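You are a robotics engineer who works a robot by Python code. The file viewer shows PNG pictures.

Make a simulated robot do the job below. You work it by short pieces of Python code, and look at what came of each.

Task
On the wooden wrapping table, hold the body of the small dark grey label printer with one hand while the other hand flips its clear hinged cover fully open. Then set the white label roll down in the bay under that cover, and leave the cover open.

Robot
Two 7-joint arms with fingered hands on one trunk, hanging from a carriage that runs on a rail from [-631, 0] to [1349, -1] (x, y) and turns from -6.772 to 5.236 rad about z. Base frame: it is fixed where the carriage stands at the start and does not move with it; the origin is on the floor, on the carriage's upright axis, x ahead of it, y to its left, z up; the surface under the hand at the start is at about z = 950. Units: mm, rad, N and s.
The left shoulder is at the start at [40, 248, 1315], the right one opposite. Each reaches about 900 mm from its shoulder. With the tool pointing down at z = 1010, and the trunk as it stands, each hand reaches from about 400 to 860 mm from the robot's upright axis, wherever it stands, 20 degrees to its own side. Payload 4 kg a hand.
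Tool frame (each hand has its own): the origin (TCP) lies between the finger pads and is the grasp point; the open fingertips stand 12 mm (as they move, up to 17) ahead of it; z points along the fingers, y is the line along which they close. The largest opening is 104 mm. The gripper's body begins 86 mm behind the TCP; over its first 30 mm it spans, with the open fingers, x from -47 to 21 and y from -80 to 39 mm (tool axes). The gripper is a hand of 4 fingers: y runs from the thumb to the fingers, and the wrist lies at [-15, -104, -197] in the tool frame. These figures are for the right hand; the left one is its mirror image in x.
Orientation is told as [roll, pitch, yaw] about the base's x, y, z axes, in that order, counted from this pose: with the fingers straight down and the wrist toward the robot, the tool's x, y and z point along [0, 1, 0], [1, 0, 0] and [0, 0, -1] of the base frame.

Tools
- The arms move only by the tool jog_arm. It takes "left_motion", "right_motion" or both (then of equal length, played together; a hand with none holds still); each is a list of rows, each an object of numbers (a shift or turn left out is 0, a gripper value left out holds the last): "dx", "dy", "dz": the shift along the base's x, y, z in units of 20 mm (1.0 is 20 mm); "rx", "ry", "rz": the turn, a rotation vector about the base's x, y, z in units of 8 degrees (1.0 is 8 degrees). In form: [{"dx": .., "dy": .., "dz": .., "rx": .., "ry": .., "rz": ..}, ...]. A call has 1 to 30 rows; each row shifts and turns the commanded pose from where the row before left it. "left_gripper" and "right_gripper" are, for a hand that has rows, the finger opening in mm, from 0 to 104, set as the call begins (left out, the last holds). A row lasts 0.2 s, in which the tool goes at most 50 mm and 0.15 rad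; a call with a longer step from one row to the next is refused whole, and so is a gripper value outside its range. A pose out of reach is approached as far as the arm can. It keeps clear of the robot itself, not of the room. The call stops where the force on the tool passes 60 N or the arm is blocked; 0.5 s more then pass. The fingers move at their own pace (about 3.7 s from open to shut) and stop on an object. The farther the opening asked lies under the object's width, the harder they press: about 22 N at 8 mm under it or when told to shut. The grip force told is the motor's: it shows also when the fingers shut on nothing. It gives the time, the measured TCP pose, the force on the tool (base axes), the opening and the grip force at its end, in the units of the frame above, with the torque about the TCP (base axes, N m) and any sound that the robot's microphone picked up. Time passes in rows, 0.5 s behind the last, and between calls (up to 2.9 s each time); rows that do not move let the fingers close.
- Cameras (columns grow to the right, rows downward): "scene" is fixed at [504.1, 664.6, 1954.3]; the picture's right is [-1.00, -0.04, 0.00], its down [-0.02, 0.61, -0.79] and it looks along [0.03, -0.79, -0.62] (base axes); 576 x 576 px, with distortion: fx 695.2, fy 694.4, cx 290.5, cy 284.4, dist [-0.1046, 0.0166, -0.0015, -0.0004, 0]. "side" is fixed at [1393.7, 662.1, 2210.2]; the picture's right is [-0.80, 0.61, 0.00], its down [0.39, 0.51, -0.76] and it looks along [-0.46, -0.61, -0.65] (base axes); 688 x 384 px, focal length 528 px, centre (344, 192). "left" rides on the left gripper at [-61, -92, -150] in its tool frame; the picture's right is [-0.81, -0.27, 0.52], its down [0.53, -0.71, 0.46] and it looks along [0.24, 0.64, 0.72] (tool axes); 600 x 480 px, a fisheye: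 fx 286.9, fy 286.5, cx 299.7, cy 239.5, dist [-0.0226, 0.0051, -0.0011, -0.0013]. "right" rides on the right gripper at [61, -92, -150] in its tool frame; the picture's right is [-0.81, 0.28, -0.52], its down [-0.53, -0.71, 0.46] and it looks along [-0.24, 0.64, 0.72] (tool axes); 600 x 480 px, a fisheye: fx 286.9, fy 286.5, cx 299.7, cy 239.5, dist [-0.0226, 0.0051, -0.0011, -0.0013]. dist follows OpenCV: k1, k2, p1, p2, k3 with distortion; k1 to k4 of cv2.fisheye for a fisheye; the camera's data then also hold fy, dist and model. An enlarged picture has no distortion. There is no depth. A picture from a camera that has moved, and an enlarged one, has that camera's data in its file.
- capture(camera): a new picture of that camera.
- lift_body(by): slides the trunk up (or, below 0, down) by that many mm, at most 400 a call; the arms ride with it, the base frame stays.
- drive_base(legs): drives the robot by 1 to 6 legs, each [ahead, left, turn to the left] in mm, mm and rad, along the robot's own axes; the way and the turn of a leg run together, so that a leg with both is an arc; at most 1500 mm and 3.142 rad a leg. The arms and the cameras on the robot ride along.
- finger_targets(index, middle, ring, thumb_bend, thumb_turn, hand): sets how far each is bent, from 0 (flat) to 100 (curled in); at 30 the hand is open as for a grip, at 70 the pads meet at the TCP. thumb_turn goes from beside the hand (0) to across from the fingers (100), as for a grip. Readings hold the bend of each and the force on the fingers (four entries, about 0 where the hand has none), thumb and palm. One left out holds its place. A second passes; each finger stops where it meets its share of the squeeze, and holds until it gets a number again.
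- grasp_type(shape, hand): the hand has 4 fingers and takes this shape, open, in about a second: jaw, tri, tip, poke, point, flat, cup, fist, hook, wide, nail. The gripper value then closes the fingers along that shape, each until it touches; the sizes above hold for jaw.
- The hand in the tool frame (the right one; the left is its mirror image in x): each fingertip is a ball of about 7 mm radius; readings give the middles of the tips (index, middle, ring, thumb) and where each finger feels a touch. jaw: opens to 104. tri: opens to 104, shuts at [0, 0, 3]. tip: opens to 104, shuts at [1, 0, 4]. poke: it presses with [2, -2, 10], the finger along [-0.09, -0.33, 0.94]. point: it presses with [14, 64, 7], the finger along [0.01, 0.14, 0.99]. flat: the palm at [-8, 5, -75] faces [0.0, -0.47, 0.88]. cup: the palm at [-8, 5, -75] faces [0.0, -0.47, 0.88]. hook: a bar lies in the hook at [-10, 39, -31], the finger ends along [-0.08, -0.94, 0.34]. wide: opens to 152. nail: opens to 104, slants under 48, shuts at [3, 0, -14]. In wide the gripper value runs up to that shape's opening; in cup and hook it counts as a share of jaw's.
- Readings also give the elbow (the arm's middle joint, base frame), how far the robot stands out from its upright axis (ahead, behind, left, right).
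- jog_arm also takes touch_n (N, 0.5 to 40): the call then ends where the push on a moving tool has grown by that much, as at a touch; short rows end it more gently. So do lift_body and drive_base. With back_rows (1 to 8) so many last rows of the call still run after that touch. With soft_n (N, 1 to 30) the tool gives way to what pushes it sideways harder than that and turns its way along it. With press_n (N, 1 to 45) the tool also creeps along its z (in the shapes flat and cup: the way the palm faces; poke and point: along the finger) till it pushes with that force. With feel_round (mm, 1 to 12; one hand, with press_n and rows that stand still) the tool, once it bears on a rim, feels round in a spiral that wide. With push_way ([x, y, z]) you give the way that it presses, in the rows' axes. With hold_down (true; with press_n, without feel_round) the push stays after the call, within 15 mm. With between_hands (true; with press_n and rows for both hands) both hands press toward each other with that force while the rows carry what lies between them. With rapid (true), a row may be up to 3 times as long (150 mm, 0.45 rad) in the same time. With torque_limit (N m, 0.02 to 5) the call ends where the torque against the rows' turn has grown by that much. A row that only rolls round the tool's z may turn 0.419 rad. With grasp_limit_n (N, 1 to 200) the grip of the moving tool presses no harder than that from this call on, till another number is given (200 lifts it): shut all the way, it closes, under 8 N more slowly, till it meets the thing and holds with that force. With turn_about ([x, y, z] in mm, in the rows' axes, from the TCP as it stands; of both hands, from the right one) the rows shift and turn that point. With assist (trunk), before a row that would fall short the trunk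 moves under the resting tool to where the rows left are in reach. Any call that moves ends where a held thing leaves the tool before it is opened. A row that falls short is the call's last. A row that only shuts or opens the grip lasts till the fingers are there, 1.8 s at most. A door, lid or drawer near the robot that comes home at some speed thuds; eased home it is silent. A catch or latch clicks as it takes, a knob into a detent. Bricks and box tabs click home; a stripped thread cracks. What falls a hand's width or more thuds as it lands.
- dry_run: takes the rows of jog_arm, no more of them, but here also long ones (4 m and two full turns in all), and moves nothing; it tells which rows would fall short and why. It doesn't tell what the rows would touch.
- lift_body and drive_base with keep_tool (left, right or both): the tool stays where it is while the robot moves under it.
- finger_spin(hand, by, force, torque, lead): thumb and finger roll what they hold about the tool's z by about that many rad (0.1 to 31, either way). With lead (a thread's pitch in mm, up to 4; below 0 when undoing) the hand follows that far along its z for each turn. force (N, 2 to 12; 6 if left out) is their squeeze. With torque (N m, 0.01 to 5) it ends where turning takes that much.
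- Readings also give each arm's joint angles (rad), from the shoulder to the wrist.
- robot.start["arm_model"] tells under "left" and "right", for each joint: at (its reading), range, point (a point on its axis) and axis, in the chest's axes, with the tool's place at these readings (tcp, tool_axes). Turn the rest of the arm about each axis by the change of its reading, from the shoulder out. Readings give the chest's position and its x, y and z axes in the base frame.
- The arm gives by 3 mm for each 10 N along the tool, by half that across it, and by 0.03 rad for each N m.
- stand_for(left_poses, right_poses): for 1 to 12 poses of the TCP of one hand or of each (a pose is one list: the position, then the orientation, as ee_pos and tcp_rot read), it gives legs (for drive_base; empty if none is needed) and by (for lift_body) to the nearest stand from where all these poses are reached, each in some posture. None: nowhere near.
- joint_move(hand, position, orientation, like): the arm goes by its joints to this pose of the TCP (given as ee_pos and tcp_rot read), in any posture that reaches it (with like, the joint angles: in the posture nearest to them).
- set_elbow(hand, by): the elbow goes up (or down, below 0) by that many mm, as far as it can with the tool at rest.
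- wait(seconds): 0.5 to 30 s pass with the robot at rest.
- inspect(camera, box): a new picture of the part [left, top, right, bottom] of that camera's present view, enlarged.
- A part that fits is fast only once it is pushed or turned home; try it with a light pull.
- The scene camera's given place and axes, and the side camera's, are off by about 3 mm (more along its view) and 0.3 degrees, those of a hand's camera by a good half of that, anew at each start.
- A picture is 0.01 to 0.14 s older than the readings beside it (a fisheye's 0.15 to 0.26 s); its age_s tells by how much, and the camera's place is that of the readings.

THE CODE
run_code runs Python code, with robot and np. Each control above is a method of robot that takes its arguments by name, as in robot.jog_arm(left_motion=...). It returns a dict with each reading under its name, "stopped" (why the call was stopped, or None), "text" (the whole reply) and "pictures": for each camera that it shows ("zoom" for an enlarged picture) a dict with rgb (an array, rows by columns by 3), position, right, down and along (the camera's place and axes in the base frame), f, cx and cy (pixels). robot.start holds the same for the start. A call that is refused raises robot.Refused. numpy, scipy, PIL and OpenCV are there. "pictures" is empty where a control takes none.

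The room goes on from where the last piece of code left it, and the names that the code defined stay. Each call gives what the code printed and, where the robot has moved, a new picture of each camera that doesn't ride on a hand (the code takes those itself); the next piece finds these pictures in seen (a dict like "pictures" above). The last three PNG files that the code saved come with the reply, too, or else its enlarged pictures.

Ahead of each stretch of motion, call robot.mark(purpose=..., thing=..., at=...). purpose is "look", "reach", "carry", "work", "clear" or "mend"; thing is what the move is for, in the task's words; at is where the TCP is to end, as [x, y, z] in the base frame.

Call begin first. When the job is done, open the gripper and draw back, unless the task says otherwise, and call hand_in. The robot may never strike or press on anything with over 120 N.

Request:
begin()

```text
The code runs in /workdir/runs/start0.
time: 0.0
left_ee_pos: [561.0, 2.6, 1318.2]
left_tcp_rot: [0.001, 0.0, 0.001]
left_ft_force: [0.1, 0.3, -0.2]
left_wrist_torque: [-0.05, 0.02, -0.02]
left_opening: 103.6
left_gripper_force: 0.1
left_shape: jaw
left_bend: [30.0, 30.0, 30.0, 30.0, 97.0]
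left_finger forces: [0.0, 0.1, 0.0, 0.0, 0.0, 0.0]
left_fingertips: [[-6.1, 58.1, 3.2], [11.0, 59.4, 4.4], [28.0, 60.3, 0.6], [0.4, -58.6, 2.2]]
left_joint angles: [1.759, 0.333, -1.255, 1.597, 1.14, -1.724, 1.161]
left_elbow: [347.2, 324.0, 1382.4]
right_ee_pos: [312.3, -336.8, 1374.6]
right_tcp_rot: [-0.001, -0.001, 0.001]
right_ft_force: [0.1, -0.4, -0.1]
right_wrist_torque: [-0.01, -0.01, 0.02]
right_opening: 103.7
right_gripper_force: 0.1
right_shape: jaw
right_bend: [30.0, 30.0, 30.0, 30.0, 97.0]
right_finger forces: [0.0, 0.1, 0.0, 0.1, 0.1, 0.0]
right_fingertips: [[6.2, 57.8, 3.3], [-10.2, 59.3, 3.9], [-27.5, 59.7, -0.3], [0.1, -59.4, 2.4]]
right_joint angles: [0.586, 1.567, 0.403, 2.335, -1.33, 1.82, -2.347]
right_elbow: [59.9, -572.3, 1339.3]
trunk travel left (down, up): [-437.0, 326.0]
robot x, y, heading: [2.6, -1.2, 0.001]
stands out: [637.0, 94.0, 400.0, 643.0]
chest position: [-0.5, 0.2, 1313.8]
chest axes: [[1.0, 0.0, 0.0], [0.0, 1.0, 0.0], [0.0, 0.0, 1.0]]
at 0 s; pictures: scene, side
```

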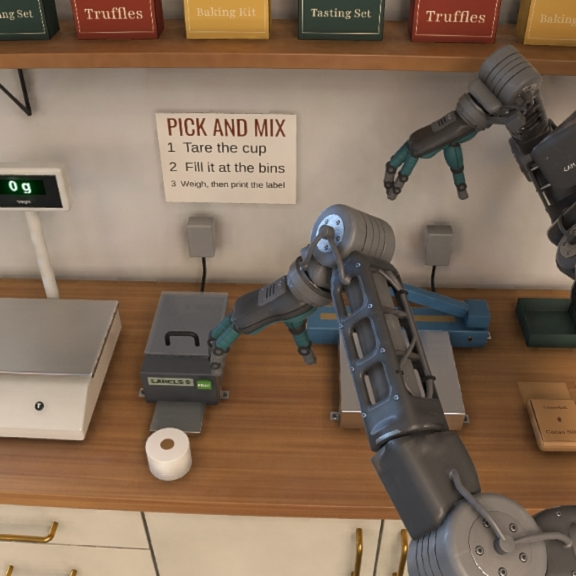

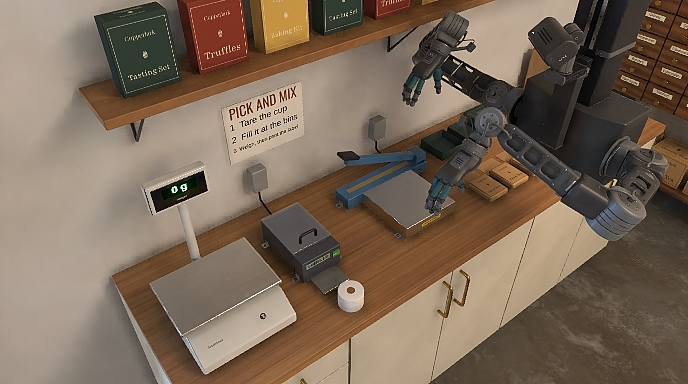

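```python
from PIL import Image
import cv2, json
print(robot.start.keys())
print(robot.start['text'] if 'text' in robot.start else '')
print(json.dumps(robot.start['arm_model'],default=lambda o: np.array(o).tolist()))
a=robot.inspect(camera='scene',box=[110,270,260,420])
b=robot.inspect(camera='side',box=[250,190,380,320])
c=robot.inspect(camera='scene',box=[120,380,240,500])
for n,r in zip('abc',(a,b,c)):
    p=r['pictures']['zoom']; print({k:(v if k!='rgb' else v.shape) for k,v in p.items()})
    Image.fromarray(p['rgb']).save(n+'.png')
```

```text
dict_keys(['stopped', 'text', 'time', 'left_ee_pos', 'left_tcp_rot', 'left_ft_force', 'left_wrist_torque', 'left_opening', 'left_gripper_force', 'left_shape', 'left_bend', 'left_finger forces', 'left_fingertips', 'left_joint angles', 'left_elbow', 'right_ee_pos', 'right_tcp_rot', 'right_ft_force', 'right_wrist_torque', 'right_opening', 'right_gripper_force', 'right_shape', 'right_bend', 'right_finger forces', 'right_fingertips', 'right_joint angles', 'right_elbow', 'trunk travel left (down, up)', 'robot x, y, heading', 'stands out', 'chest position', 'chest axes', 'pictures', 'arm_model'])
time: 0.0
left_ee_pos: [561.0, 2.6, 1318.2]
left_tcp_rot: [0.001, 0.0, 0.001]
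left_ft_force: [0.1, 0.3, -0.2]
left_wrist_torque: [-0.05, 0.02, -0.02]
left_opening: 103.6
left_gripper_force: 0.1
left_shape: jaw
left_bend: [30.0, 30.0, 30.0, 30.0, 97.0]
left_finger forces: [0.0, 0.1, 0.0, 0.0, 0.0, 0.0]
left_fingertips: [[-6.1, 58.1, 3.2], [11.0, 59.4, 4.4], [28.0, 60.3, 0.6], [0.4, -58.6, 2.2]]
left_joint angles: [1.759, 0.333, -1.255, 1.597, 1.14, -1.724, 1.161]
left_elbow: [347.2, 324.0, 1382.4]
right_ee_pos: [312.3, -336.8, 1374.6]
right_tcp_rot: [-0.001, -0.001, 0.001]
right_ft_force: [0.1, -0.4, -0.1]
right_wrist_torque: [-0.01, -0.01, 0.02]
right_opening: 103.7
right_gripper_force: 0.1
right_shape: jaw
right_bend: [30.0, 30.0, 30.0, 30.0, 97.0]
right_finger forces: [0.0, 0.1, 0.0, 0.1, 0.1, 0.0]
right_fingertips: [[6.2, 57.8, 3.3], [-10.2, 59.3, 3.9], [-27.5, 59.7, -0.3], [0.1, -59.4, 2.4]]
right_joint angles: [0.586, 1.567, 0.403, 2.335, -1.33, 1.82, -2.347]
right_elbow: [59.9, -572.3, 1339.3]
trunk travel left (down, up): [-437.0, 326.0]
robot x, y, heading: [2.6, -1.2, 0.001]
stands out: [637.0, 94.0, 400.0, 643.0]
chest position: [-0.5, 0.2, 1313.8]
chest axes: [[1.0, 0.0, 0.0], [0.0, 1.0, 0.0], [0.0, 0.0, 1.0]]
{"left": {"at": [1.75964, 0.33406, -1.25437, 1.5961, 1.14005, -1.72386, 1.16029], "range": [[-1.15192, 2.96706], [-0.40143, 2.56563], [-2.56563, 2.56563], [0.03491, 2.51327], [-2.86234, 2.86234], [-2.00713, 2.00713], [-3.00197, 3.00197]], "point": [[40.0, 176.5, 0.0], [40.0, 248.3, 0.0], [130.3, 280.2, 17.3], [348.7, 327.0, 68.8], [402.6, 234.5, 115.0], [456.2, 18.0, 200.9], [489.3, 18.0, 156.9]], "axis": [[0.0, -1.0, 0.0], [-0.1878, 0.0, 0.9822], [-0.9279, -0.3279, -0.1774], [0.2786, -0.2939, -0.9143], [-0.2241, 0.9059, -0.3595], [-0.7323, -0.3999, -0.5513], [-0.6014, 0.0, 0.7989]], "slides": [false, false, false, false, false, false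, false], "tcp": [560.6, 3.0, 3.6], "tool_axes": [[-0.0008, 1.0, -0.0006], [1.0, 0.0008, -0.0005], [-0.0005, -0.0006, -1.0]]}, "right": {"at": [0.58643, 1.56678, 0.40352, 2.33508, -1.33046, 1.81968, -2.34782], "range": [[-1.15192, 2.96706], [-0.40143, 2.56563], [-2.56563, 2.56563], [0.03491, 2.51327], [-2.86234, 2.86234], [-2.00713, 2.00713], [-3.00197, 3.00197]], "point": [[40.0, -176.5, 0.0], [40.0, -248.3, 0.0], [40.2, -345.6, -0.3], [57.6, -572.8, 24.6], [113.7, -517.3, 110.5], [208.0, -352.2, 255.3], [241.1, -352.2, 211.4]], "axis": [[0.0, -1.0, 0.0], [-0.8329, 0.0, -0.5534], [0.0023, -1.0, -0.0034], [-0.836, -0.0038, 0.5487], [0.3946, 0.6908, 0.6059], [-0.5694, 0.7014, -0.4289], [0.6018, 0.0002, -0.7986]], "slides": [false, false, false, false, false, false, false], "tcp": [312.5, -337.2, 58.1], "tool_axes": [[0.0001, 1.0, 0.0003], [1.0, -0.0001, 0.0], [0.0, 0.0003, -1.0]]}}
{'position': array([ 504.1,  664.6, 1954.3]), 'right': array([-0.9992, -0.0398,  0.    ]), 'down': array([-0.0245,  0.6147, -0.7884]), 'along': array([ 0.0314, -0.7877, -0.6152]), 'f': 2633.4, 'cx': 691.6, 'cy': 55.0, 'age_s': 0.071, 'rgb': (576, 576, 3)}
{'position': array([1393.7,  662.1, 2210.2]), 'right': array([-0.7952,  0.6063,  0.    ]), 'down': array([ 0.3916,  0.5136, -0.7634]), 'along': array([-0.4629, -0.6071, -0.6459]), 'f': 1558.2, 'cx': 429.7, 'cy': 5.9, 'age_s': 0.074, 'rgb': (384, 688, 3)}
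{'position': array([ 504.1,  664.6, 1954.3]), 'right': array([-0.9992, -0.0398,  0.    ]), 'down': array([-0.0245,  0.6147, -0.7884]), 'along': array([ 0.0314, -0.7877, -0.6152]), 'f': 3233.8, 'cx': 808.9, 'cy': -446.7, 'age_s': 0.071, 'rgb': (576, 576, 3)}
at 0 s; pictures: a.png, b.png, c.png
```

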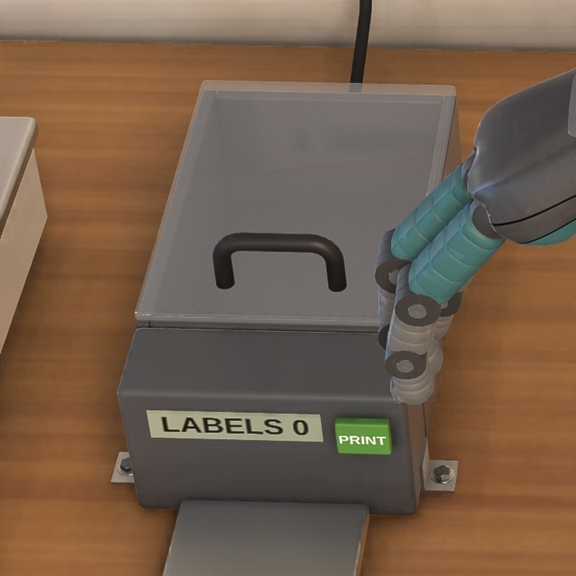

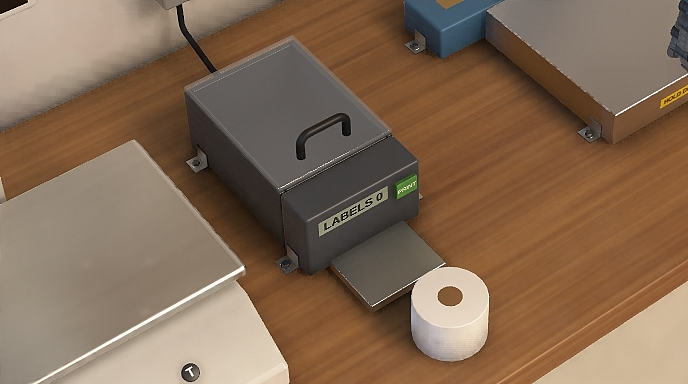

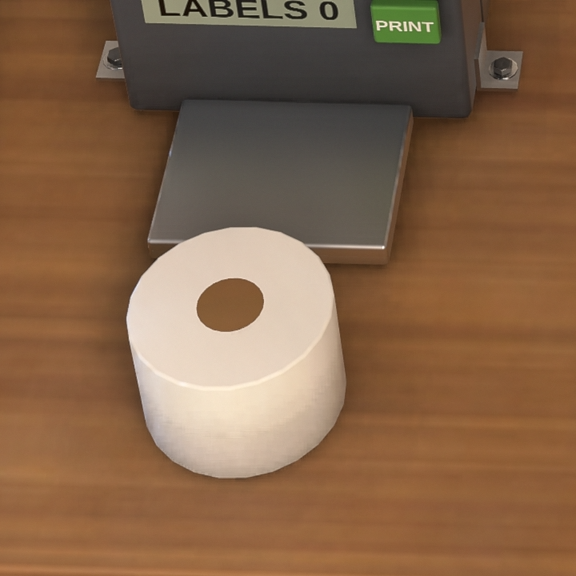

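```python
def ray(p,u,v):
    d=np.array(p['along'])+np.array(p['right'])*(u-p['cx'])/p['f']+np.array(p['down'])*(v-p['cy'])/p['f']
    return np.array(p['position'],float),d/np.linalg.norm(d)
def tri(*obs):
    A=np.zeros((3,3));b=np.zeros(3);R=[]
    for p,u,v in obs:
        o,d=ray(p,u,v);M=np.eye(3)-np.outer(d,d);A+=M;b+=M@o;R.append((o,M))
    x=np.linalg.solve(A,b)
    return np.round(x,1),[round(float(np.linalg.norm(M@(x-o))),1) for o,M in R]
def onz(p,u,v,z):
    o,d=ray(p,u,v);return np.round(o+d*(z-o[2])/d[2],1)
def proj(p,X):
    d=np.array(X,float)-p['position'];z=d@p['along']
    return p['cx']+p['f']*(d@p['right'])/z,p['cy']+p['f']*(d@p['down'])/z
A=a['pictures']['zoom'];B=b['pictures']['zoom'];C=c['pictures']['zoom']
for n,pa,pb in [('lid rear +x',(202,81),(184,88)),('lid rear -x',(456,86),(293,36)),('lid front +x',(135,315),(280,189)),
  ('handle foot +x',(225,286),(301,156)),('handle foot -x',(338,288),(346,133)),('handle top mid',(279,241),(323,124)),
  ('bolt front +x',(126,465),(286,263)),('print',(363,436),(406,187)),('display TL',(147,410),(318,224)),('display BR',(323,442),(388,199))]:
    print(n,tri((A,*pa),(B,*pb)))
print('roll top',tri((C,230,305),(B,450,296)))
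print('tray',tri((C,148,242),(B,371,306)),tri((C,386,248),(B,445,262)))
d=robot.inspect(camera='side',box=[255,195,345,285]);D=d['pictures']['zoom']
Image.fromarray(D['rgb']).resize((1376,768),Image.LANCZOS).save('d.png')
e=robot.inspect(camera='scene',box=[140,200,260,320]);E=e['pictures']['zoom']
Image.fromarray(E['rgb']).save('e.png')
l=robot.capture(camera='left')['pictures']['left'];r=robot.capture(camera='right')['pictures']['right']
Image.fromarray(np.hstack([l['rgb'],r['rgb']])).save('h.png')
```

```text
lid rear +x (array([ 836.4, -525.5, 1000.3]), [2.8, 2.8])
lid rear -x (array([ 688.3, -527.2,  999.1]), [2.2, 2.2])
lid front +x (array([ 835. , -329.4,  999.8]), [3.1, 3.1])
handle foot +x (array([ 791.6, -354.1, 1000.7]), [4.2, 4.2])
handle foot -x (array([ 731.8, -355.5,  999.2]), [3.6, 3.6])
handle top mid (array([ 760.5, -356. , 1030.5]), [3.0, 3.0])
bolt front +x (array([ 847.4, -308.6,  908.7]), [3.6, 3.6])
print (array([ 710.1, -275.7,  969. ]), [2.2, 2.2])
display TL (array([ 821.2, -280.2,  979.8]), [2.9, 2.9])
display BR (array([ 731.9, -279. ,  960.8]), [2.6, 2.6])
roll top (array([ 759.2, -134.3,  958.6]), [2.9, 2.9])
tray (array([ 810.4, -202.3,  913.2]), [3.5, 3.5]) (array([ 712. , -202.9,  913.1]), [3.3, 3.3])
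at 0 s; pictures: d.png, e.png, h.png
```

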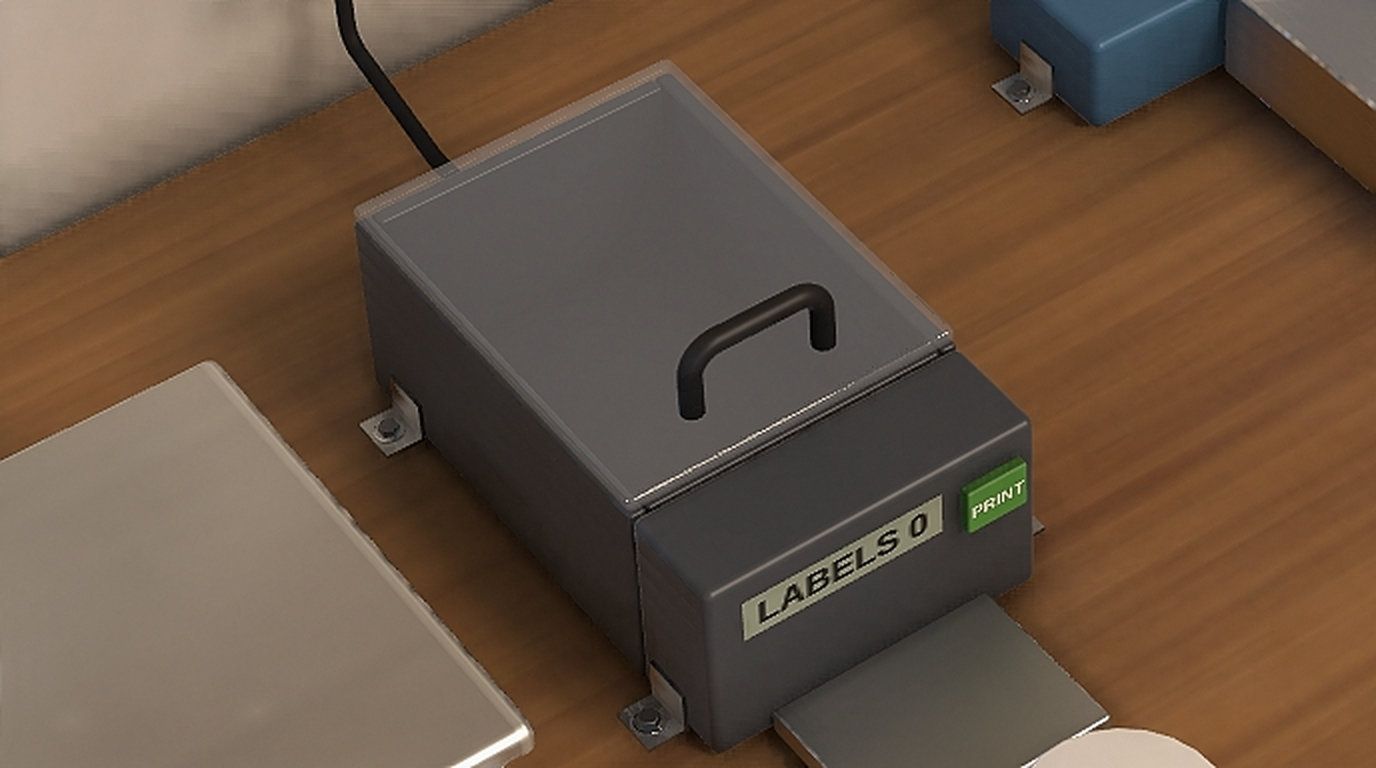

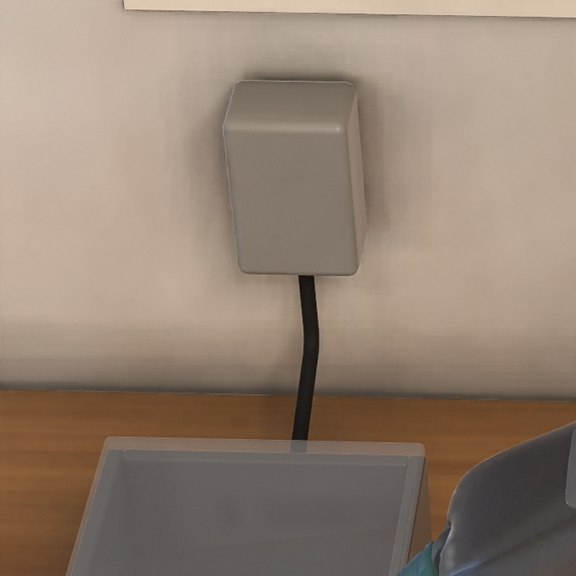

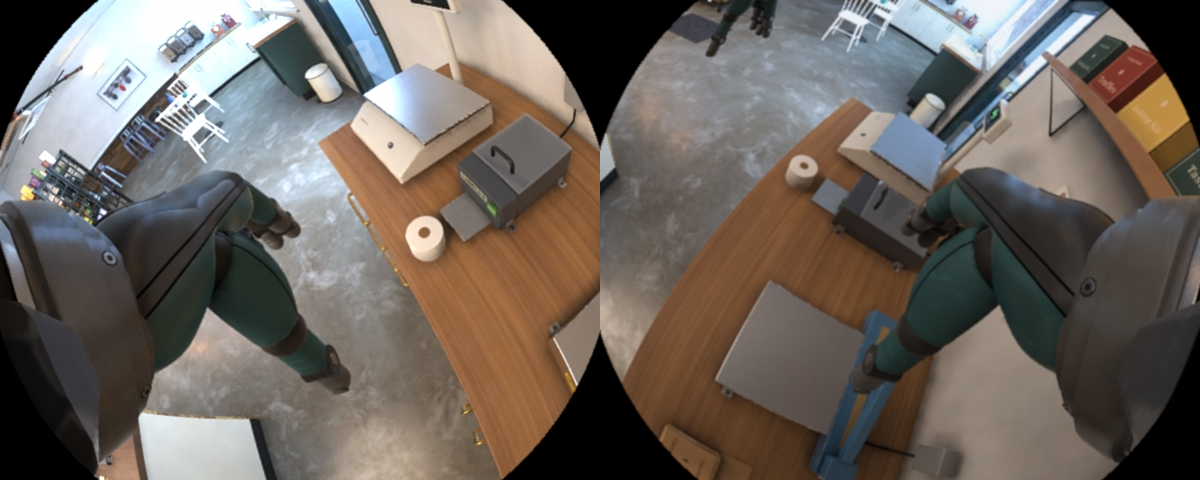

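```python
F=robot.inspect(camera='left',box=[450,100,580,240])['pictures']['zoom']
G=robot.inspect(camera='right',box=[170,140,330,280])['pictures']['zoom']
H=robot.inspect(camera='left',box=[390,180,490,280])['pictures']['zoom']
for n,p in zip('fgh',(F,G,H)):
    print({k:(v if k!='rgb' else v.shape) for k,v in p.items()})
    im=Image.fromarray(p['rgb']);im.resize((im.width*2,im.height*2),Image.LANCZOS).save(n+'.png')
```

```text
{'position': array([ 468. ,  -59. , 1469.2]), 'right': array([-0.2727, -0.8108, -0.518 ]), 'down': array([-0.7132,  0.5317, -0.4568]), 'along': array([ 0.6458,  0.2449, -0.7231]), 'f': 279.4, 'cx': 0.6, 'cy': 599.0, 'age_s': 0.243, 'rgb': (600, 600, 3)}
{'position': array([ 220.1, -275.1, 1523. ]), 'right': array([ 0.2755, -0.8097,  0.5181]), 'down': array([-0.7125, -0.5337, -0.4554]), 'along': array([ 0.6452, -0.2437, -0.724 ]), 'f': 961.6, 'cx': 493.1, 'cy': 415.4, 'age_s': 0.175, 'rgb': (600, 600, 3)}
{'position': array([ 468. ,  -59. , 1469.2]), 'right': array([-0.2727, -0.8108, -0.518 ]), 'down': array([-0.7132,  0.5317, -0.4568]), 'along': array([ 0.6458,  0.2449, -0.7231]), 'f': 1247.1, 'cx': -407.1, 'cy': 351.4, 'age_s': 0.243, 'rgb': (600, 600, 3)}
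at 0 s; pictures: f.png, g.png, h.png
```

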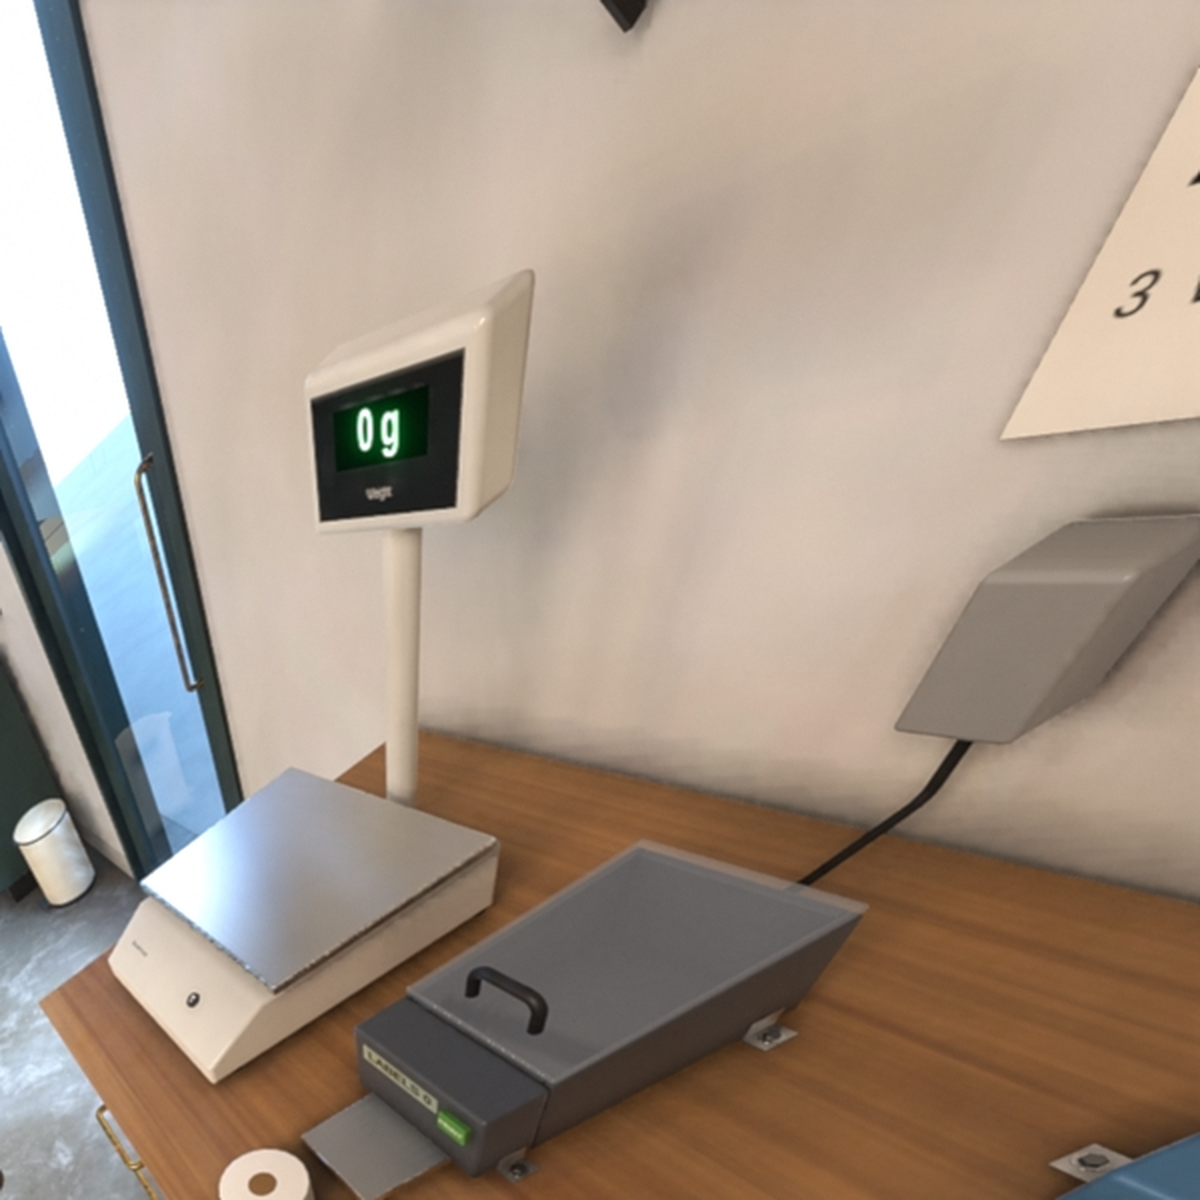

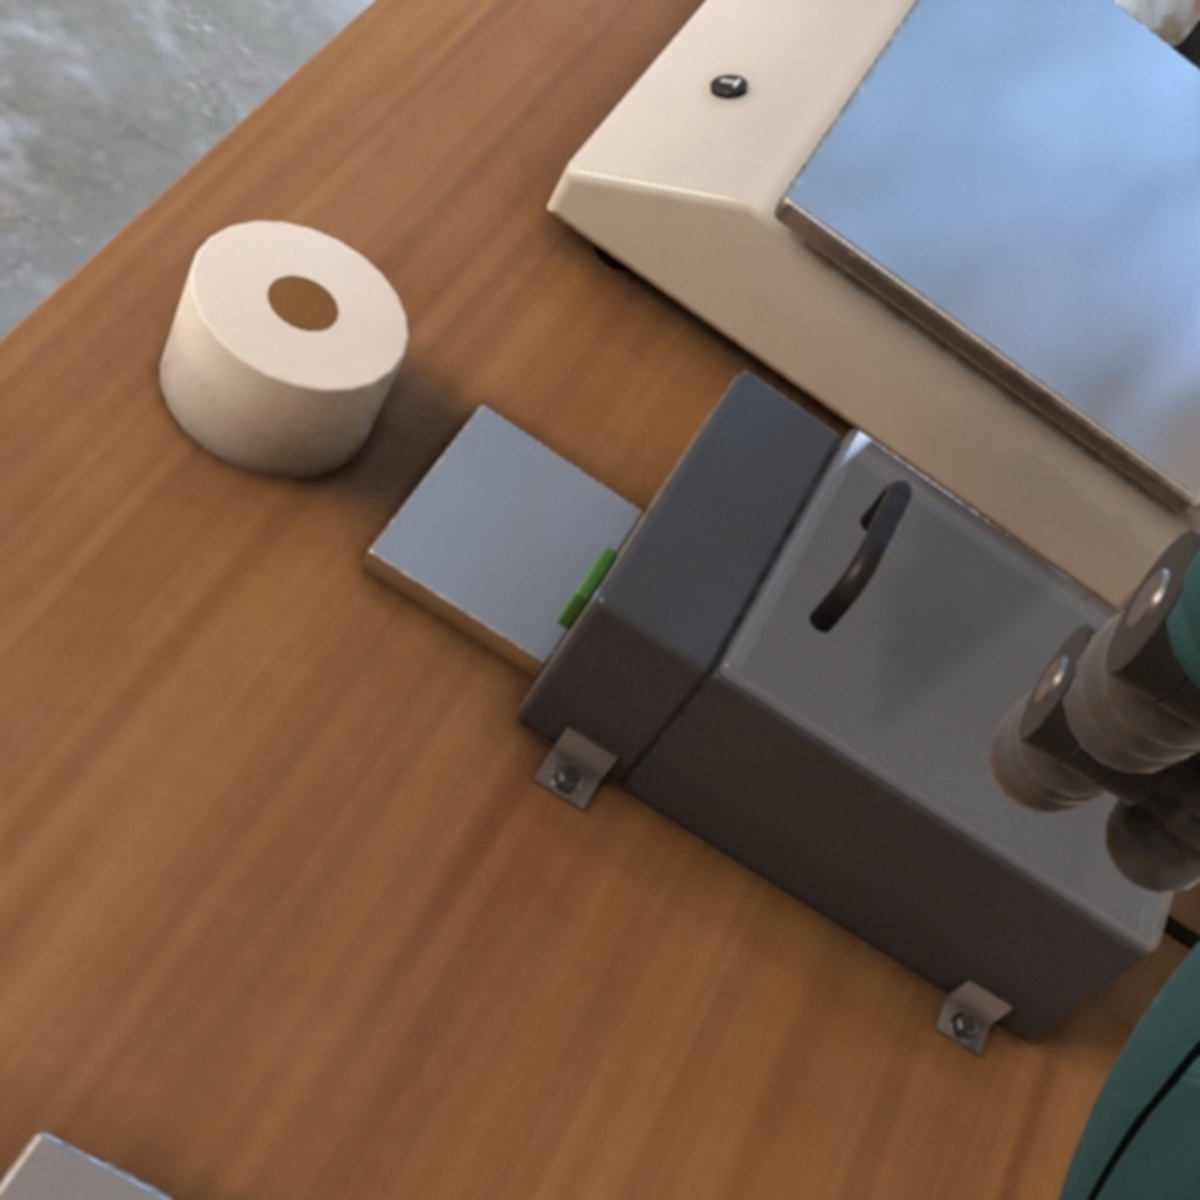

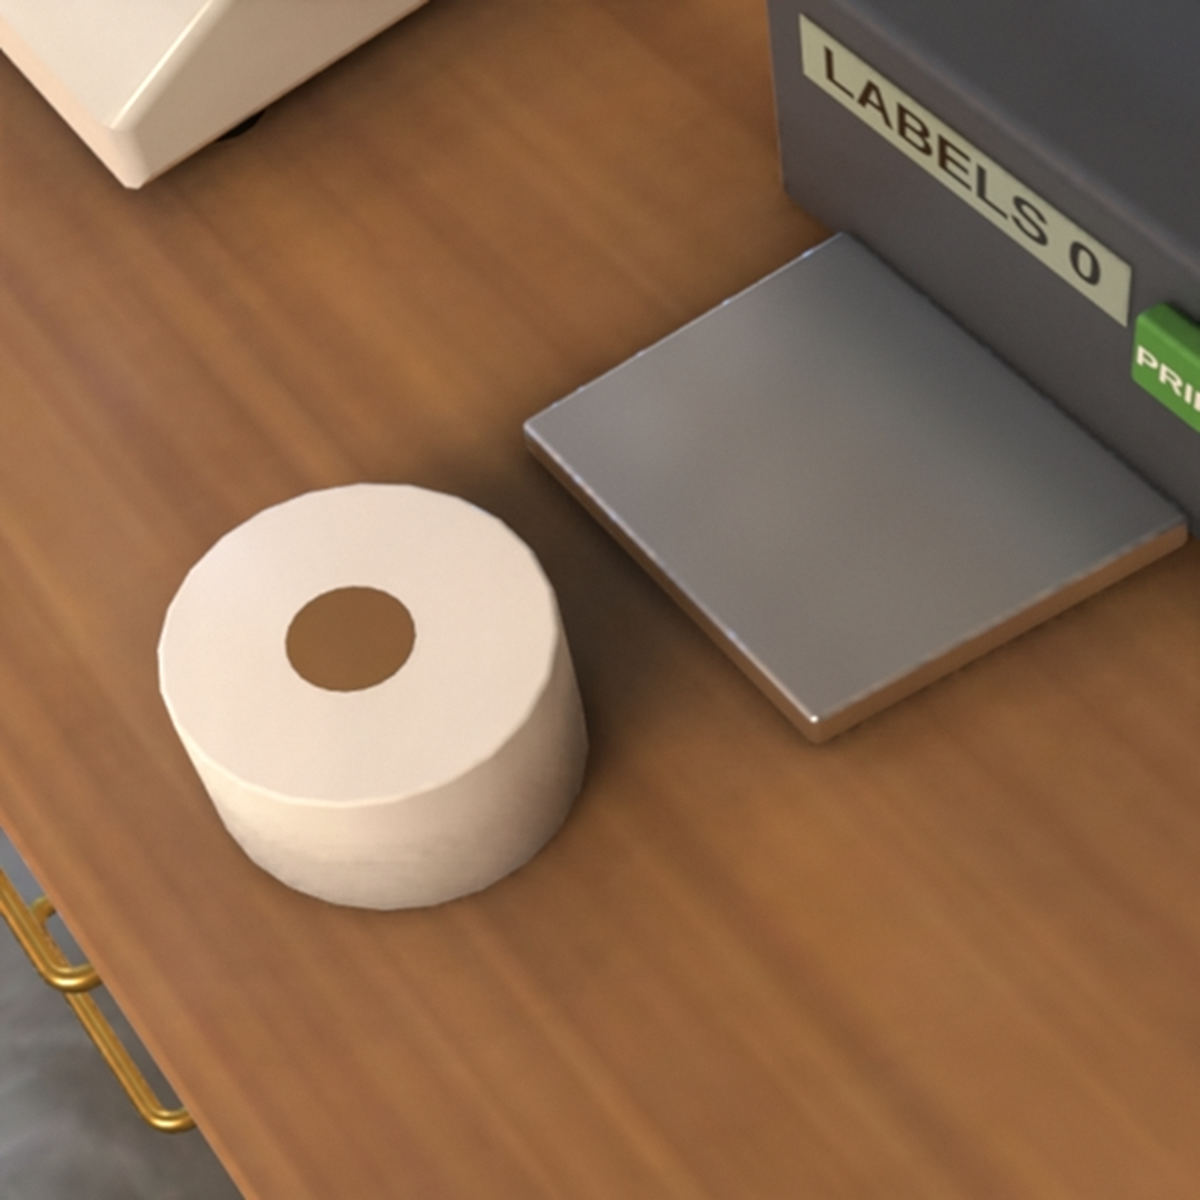

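```python
from scipy.optimize import least_squares
from scipy.spatial.transform import Rotation as Rot
S0=robot.start['pictures']['scene'];D0=robot.start['pictures']['side']
def und(p,u,v):
    K=np.array([[695.2,0,290.5],[0,694.4,284.4],[0,0,1]])
    x=cv2.undistortPoints(np.array([[[u,v]]],float),K,np.array([-0.1046,0.0166,-0.0015,-0.0004,0]))[0,0]
    return p,x[0]*p['f']+p['cx'],x[1]*p['f']+p['cy']
h=lambda p,u,v:(p,(u-.5)/2,(v-.5)/2)
pts={
'lid rear+x':[(A,202,81),h(D,354,210),h(F,643,841)],
'lid rear-x':[(A,456,86),h(D,669,60),h(F,868,905),h(G,1152,946)],
'lid front+x':[(A,135,315),h(D,629,503),h(F,407,989),h(G,855,431)],
'lid front-x':[h(D,953,332),h(F,552,1080),h(G,722,666)],
'foot+x':[(A,225,286),h(D,692,413),h(F,472,994)],
'foot-x':[(A,338,288),h(D,823,344),h(F,535,1029),h(G,822,622)],
'bolt f+x':[(A,126,465),h(D,648,716)],
'bolt f-x':[(A,444,472),h(F,518,1168),h(G,566,779)],
'bolt r-x':[h(F,771,1035),h(G,965,1023)],
'dispTL':[(A,147,410),h(D,742,605),h(H,800,14)],
'dispBR':[(A,323,442),h(D,942,532),h(H,1127,326)],
'roll top':[(C,230,305),(B,450,296),h(G,303,303),h(H,351,639)],
'tray+x':[(C,148,242),(B,371,306),h(G,484,406),h(H,525,427)],
'tray-x':[(C,386,248),(B,445,262),h(G,369,551),h(H,815,722)],
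'T':[und(S0,39,406),(B,190,371),h(G,729,84),h(F,193,999)],
'pan front':[h(D,532,738),h(G,783,201),h(F,275,987),und(S0,97,373)],
'pan rear':[h(D,210,362),(A,35,118),h(F,499,839)],
'plug BL':[(E,240,272),h(F,896,729),(D0,254,193)],
'plug TR':[(E,343,128),h(F,1128,580),(D0,266,169)],
}
cams={}
def cid(p):
    return cams.setdefault(tuple(np.round(p['position'])),len(cams))
for v in pts.values():
    for o in v: cid(o[0])
print(cams)
names=list(pts)
X0=np.array([tri(*pts[n])[0] for n in names])
sig={i:(1 if k[2]>1900 else .55) for k,i in cams.items()}
def adj(p,c):
    R=Rot.from_rotvec(c[3:]).as_matrix();q=dict(p);q['position']=p['position']+c[:3]
    for k in('right','down','along'):q[k]=R@p[k]
    return q
def res(z):
    c=z[:24].reshape(4,6);X=z[24:].reshape(-1,3);r=[]
    for n,x in zip(names,X):
        for p,u,v in pts[n]:
            o,d=ray(adj(p,c[cid(p)]),u,v);r+=list(np.cross(x-o,d)/0.7)
    for i in range(4): r+=list(c[i,:3]/(2.5*sig[i]))+list(c[i,3:]/(0.004*sig[i]))
    return np.array(r)
s=least_squares(res,np.r_[np.zeros(24),X0.ravel()],loss='soft_l1',x_scale=np.r_[np.tile([1,1,1,.002,.002,.002],4),np.ones(X0.size)])
CC=s.x[:24].reshape(4,6);print(np.round(CC,4))
fx=lambda p: adj(p,CC[cid(p)]) if tuple(np.round(p['position'])) in cams else p
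T=lambda *o: tri(*[(fx(p),u,v) for p,u,v in o])
for n in names: print(n,T(*pts[n]))
print('handle top',T((A,279,241),h(D,757,319),h(F,507,984),h(G,874,553)))
print('body front top +x',T((A,120,392),h(D,709,593),h(G,744,373)))
print('body front top -x',T(h(D,1028,418),h(G,600,599),h(F,486,1124)))
print('body front bottom -x',T((A,417,514),h(G,520,720),h(F,474,1179)))
print('shelf corner',T((D0,104,122),(D0,104,122.1)) if 0 else '')
for uv in [(161,655),(558,620),(370,484),(335,803)]: print('roll rim',onz(fx(H),uv[0]/2,uv[1]/2,958))
print('roll bottom',onz(fx(C),236,478,900),onz(fx(C),222,387,958))
print('wall foot',onz(fx(A),100,42,900),'table edge',onz(*((fx(S0),)+und(S0,200,506)[1:]),900))
print('poster',T(und(S0,157,113),(D0,220,110)),T(und(S0,297,114),(D0,302,81)))
print('bracket',T(und(S0,29,114),(D0,137,142)))
print('truffle box bottom',T(und(S0,77,39),(D0,199,73)),T(und(S0,160,39),(D0,249,57)))
```

```text
{(np.float64(504.0), np.float64(665.0), np.float64(1954.0)): 0, (np.float64(1394.0), np.float64(662.0), np.float64(2210.0)): 1, (np.float64(468.0), np.float64(-59.0), np.float64(1469.0)): 2, (np.float64(220.0), np.float64(-275.0), np.float64(1523.0)): 3}
[[ 1.9310e-01 -3.5065e+00 -1.8770e-01 -1.3000e-03  3.0000e-04 -3.2000e-03]
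 [-4.4000e-02  1.2022e+00  1.3658e+00  1.3000e-03  1.0000e-03  2.1000e-03]
 [-7.7300e-01  4.1740e-01  1.1670e-01 -5.0000e-04 -2.0000e-04 -3.0000e-04]
 [ 7.0720e-01 -1.1170e-01 -4.4360e-01 -4.0000e-04  8.0000e-04 -6.0000e-04]]
lid rear+x (array([ 833.4, -534.2,  995.2]), [1.1, 0.4, 0.9])
lid rear-x (array([ 685.8, -532.3,  997.5]), [0.7, 0.4, 0.7, 0.4])
lid front+x (array([ 833. , -336.4,  995.9]), [0.5, 0.4, 0.4, 0.6])
lid front-x (array([ 686.1, -335.9,  996.6]), [0.3, 0.9, 0.8])
foot+x (array([ 789.6, -359.5,  997.1]), [0.6, 0.3, 0.4])
foot-x (array([ 729.9, -360.1,  997.6]), [1.0, 0.4, 0.7, 0.7])
bolt f+x (array([ 845.2, -313.7,  906.2]), [0.6, 0.6])
bolt f-x (array([ 673.6, -314.8,  904.9]), [0.5, 1.2, 0.9])
bolt r-x (array([ 675.4, -505.1,  904. ]), [0.2, 0.2])
dispTL (array([ 818.9, -284.2,  977.9]), [0.4, 0.2, 0.2])
dispBR (array([ 729.4, -284.5,  958. ]), [0.3, 0.2, 0.2])
roll top (array([ 756.7, -138.2,  956.6]), [0.5, 0.1, 0.2, 0.6])
tray+x (array([ 808.1, -206.2,  911.1]), [0.3, 0.6, 0.6, 1.1])
tray-x (array([ 709.7, -206.2,  911.8]), [0.2, 0.6, 0.2, 0.3])
T (array([1018.5, -210.9,  965.7]), [0.7, 0.5, 0.2, 0.1])
pan front (array([ 917.8, -262.9, 1003.3]), [5.9, 1.8, 2.4, 7.5])
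pan rear (array([ 921.4, -489.9, 1000.7]), [0.7, 0.5, 0.4])
plug BL (array([ 788.5, -654.9, 1006. ]), [0.8, 0.5, 1.3])
plug TR (array([ 732.4, -652. , 1091.4]), [1.2, 0.3, 1.1])
handle top (array([ 757.7, -362.6, 1024. ]), [2.3, 1.3, 4.0, 5.2])
body front top +x (array([ 831.2, -286.8,  989.2]), [0.8, 0.6, 0.3])
body front top -x (array([ 685.8, -287.4,  989.4]), [0.5, 0.4, 0.5])
body front bottom -x (array([ 685.3, -287.1,  902.7]), [0.7, 1.3, 0.9])
shelf corner 
roll rim [ 775.7 -104.9  958. ]
roll rim [ 734.8 -171.6  958. ]
roll rim [ 786.  -161.7  958. ]
roll rim [ 723.7 -114.9  958. ]
roll bottom [ 754.3 -100.2  900. ] [753.  -98.7 958. ]
wall foot [ 941.8 -691.8  900. ] table edge [689.9 -48.1 900. ]
poster (array([ 838.8, -707.6, 1340.7]), [1.4, 1.4]) (array([ 540.2, -692.3, 1349.9]), [0.4, 0.4])
bracket (array([1111.6, -685.1, 1347. ]), [2.2, 2.2])
truffle box bottom (array([ 935.1, -569.2, 1551.1]), [2.9, 2.9]) (array([ 783.3, -573.7, 1549.6]), [3.6, 3.6])
at 0 s; pictures: none, as the robot has not moved
```

```python
I=robot.inspect(camera='scene',box=[370,30,570,230])['pictures']['zoom']
J=robot.inspect(camera='side',box=[320,0,688,250])['pictures']['zoom']
K=robot.inspect(camera='scene',box=[195,190,405,400])['pictures']['zoom']
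for n,p in zip('ijk',(I,J,K)):
    im=Image.fromarray(p['rgb']);im.resize((im.width*2,im.height*2),Image.LANCZOS).save(n+'.png')
# shelf edges: lines along x -> intersect rays in the y-z plane
def yz(o1,o2):
    a,da=ray(fx(o1[0]),*o1[1:]);b,db=ray(fx(o2[0]),*o2[1:])
    t=np.linalg.solve(np.c_[da[1:],-db[1:]],(b-a)[1:]);return np.round(a+da*t[0]),np.round(b+db*t[1])
M=robot.inspect(camera='right',box=[420,30,590,200])['pictures']['zoom']
N=robot.inspect(camera='scene',box=[0,0,160,160])['pictures']['zoom']
O=robot.inspect(camera='side',box=[60,40,260,160])['pictures']['zoom']
```

```text
at 0 s; pictures: i.png, j.png, k.png
```

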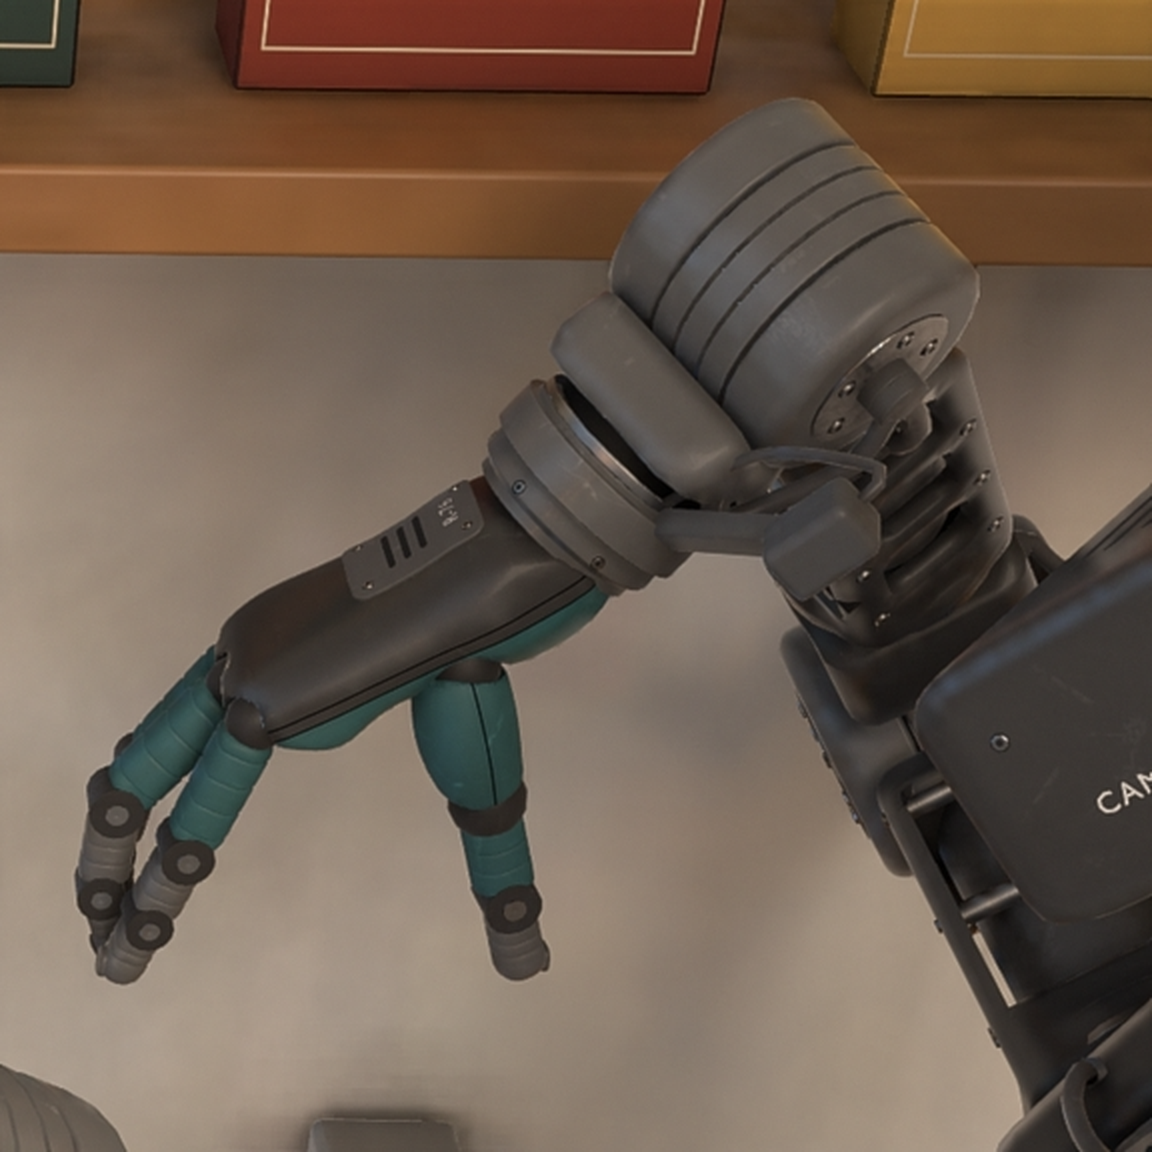

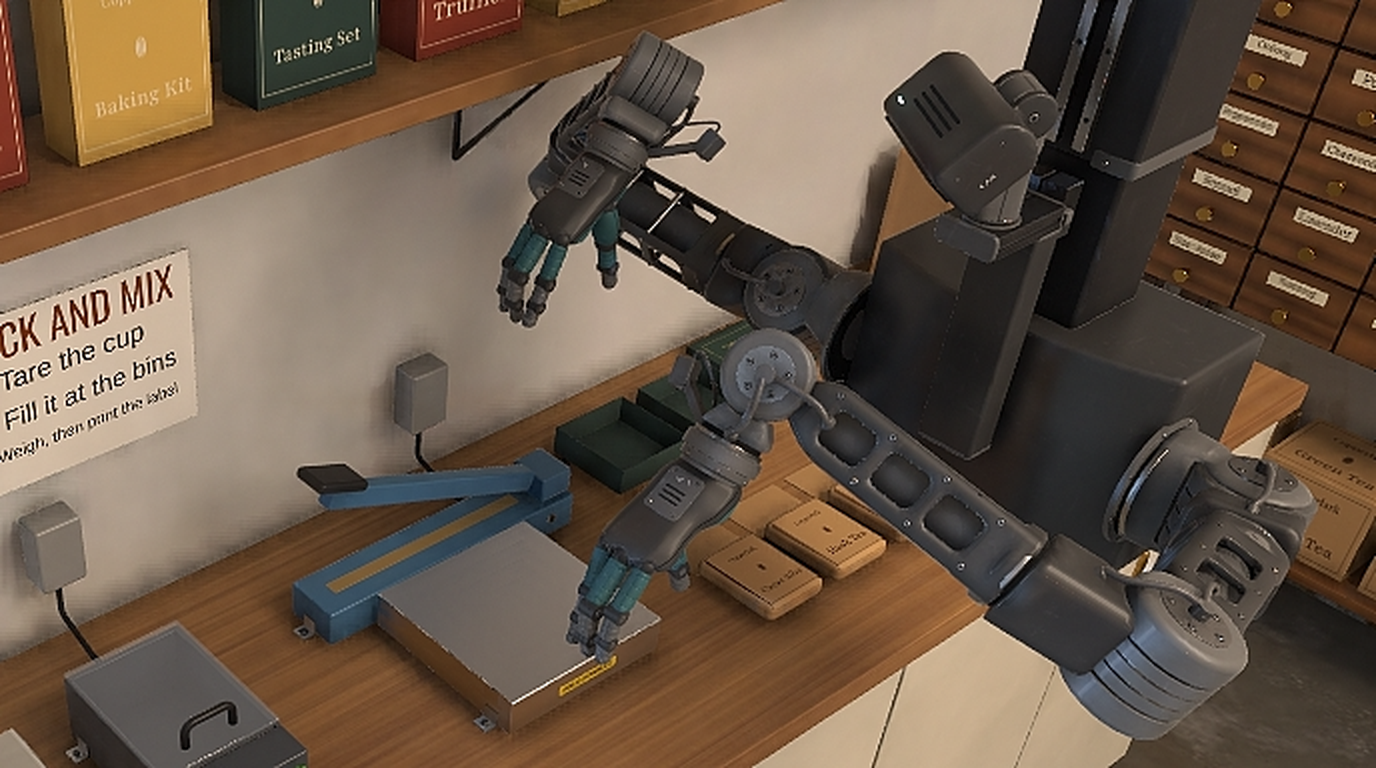

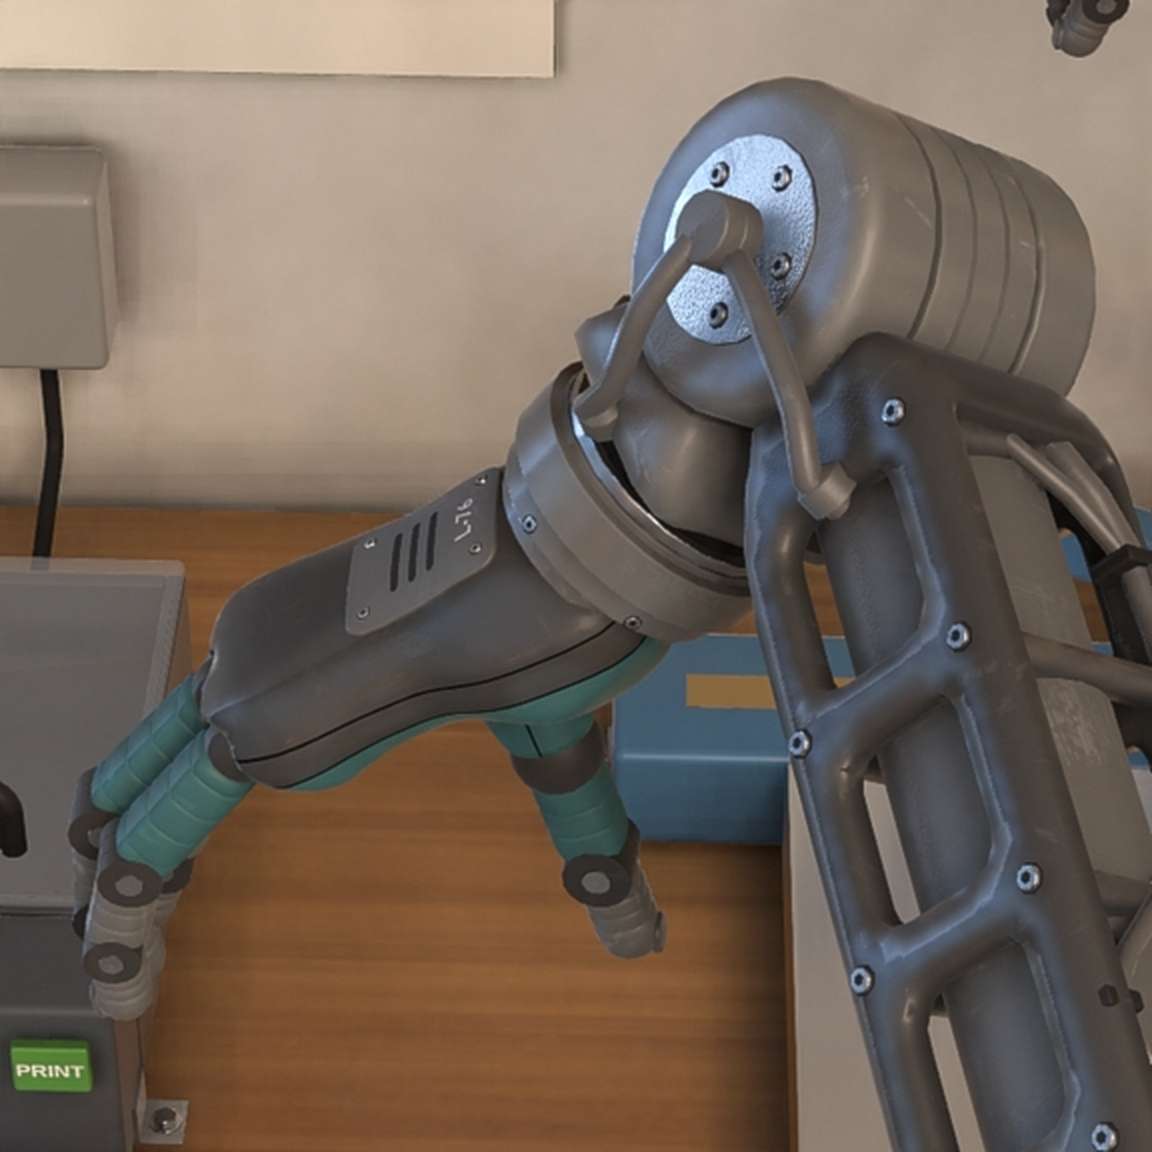

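```python
for n,p in zip('mno',(M,N,O)):
    Image.fromarray(p['rgb']).save(n+'.png')
```

```text
at 0 s; pictures: m.png, n.png, o.png
```

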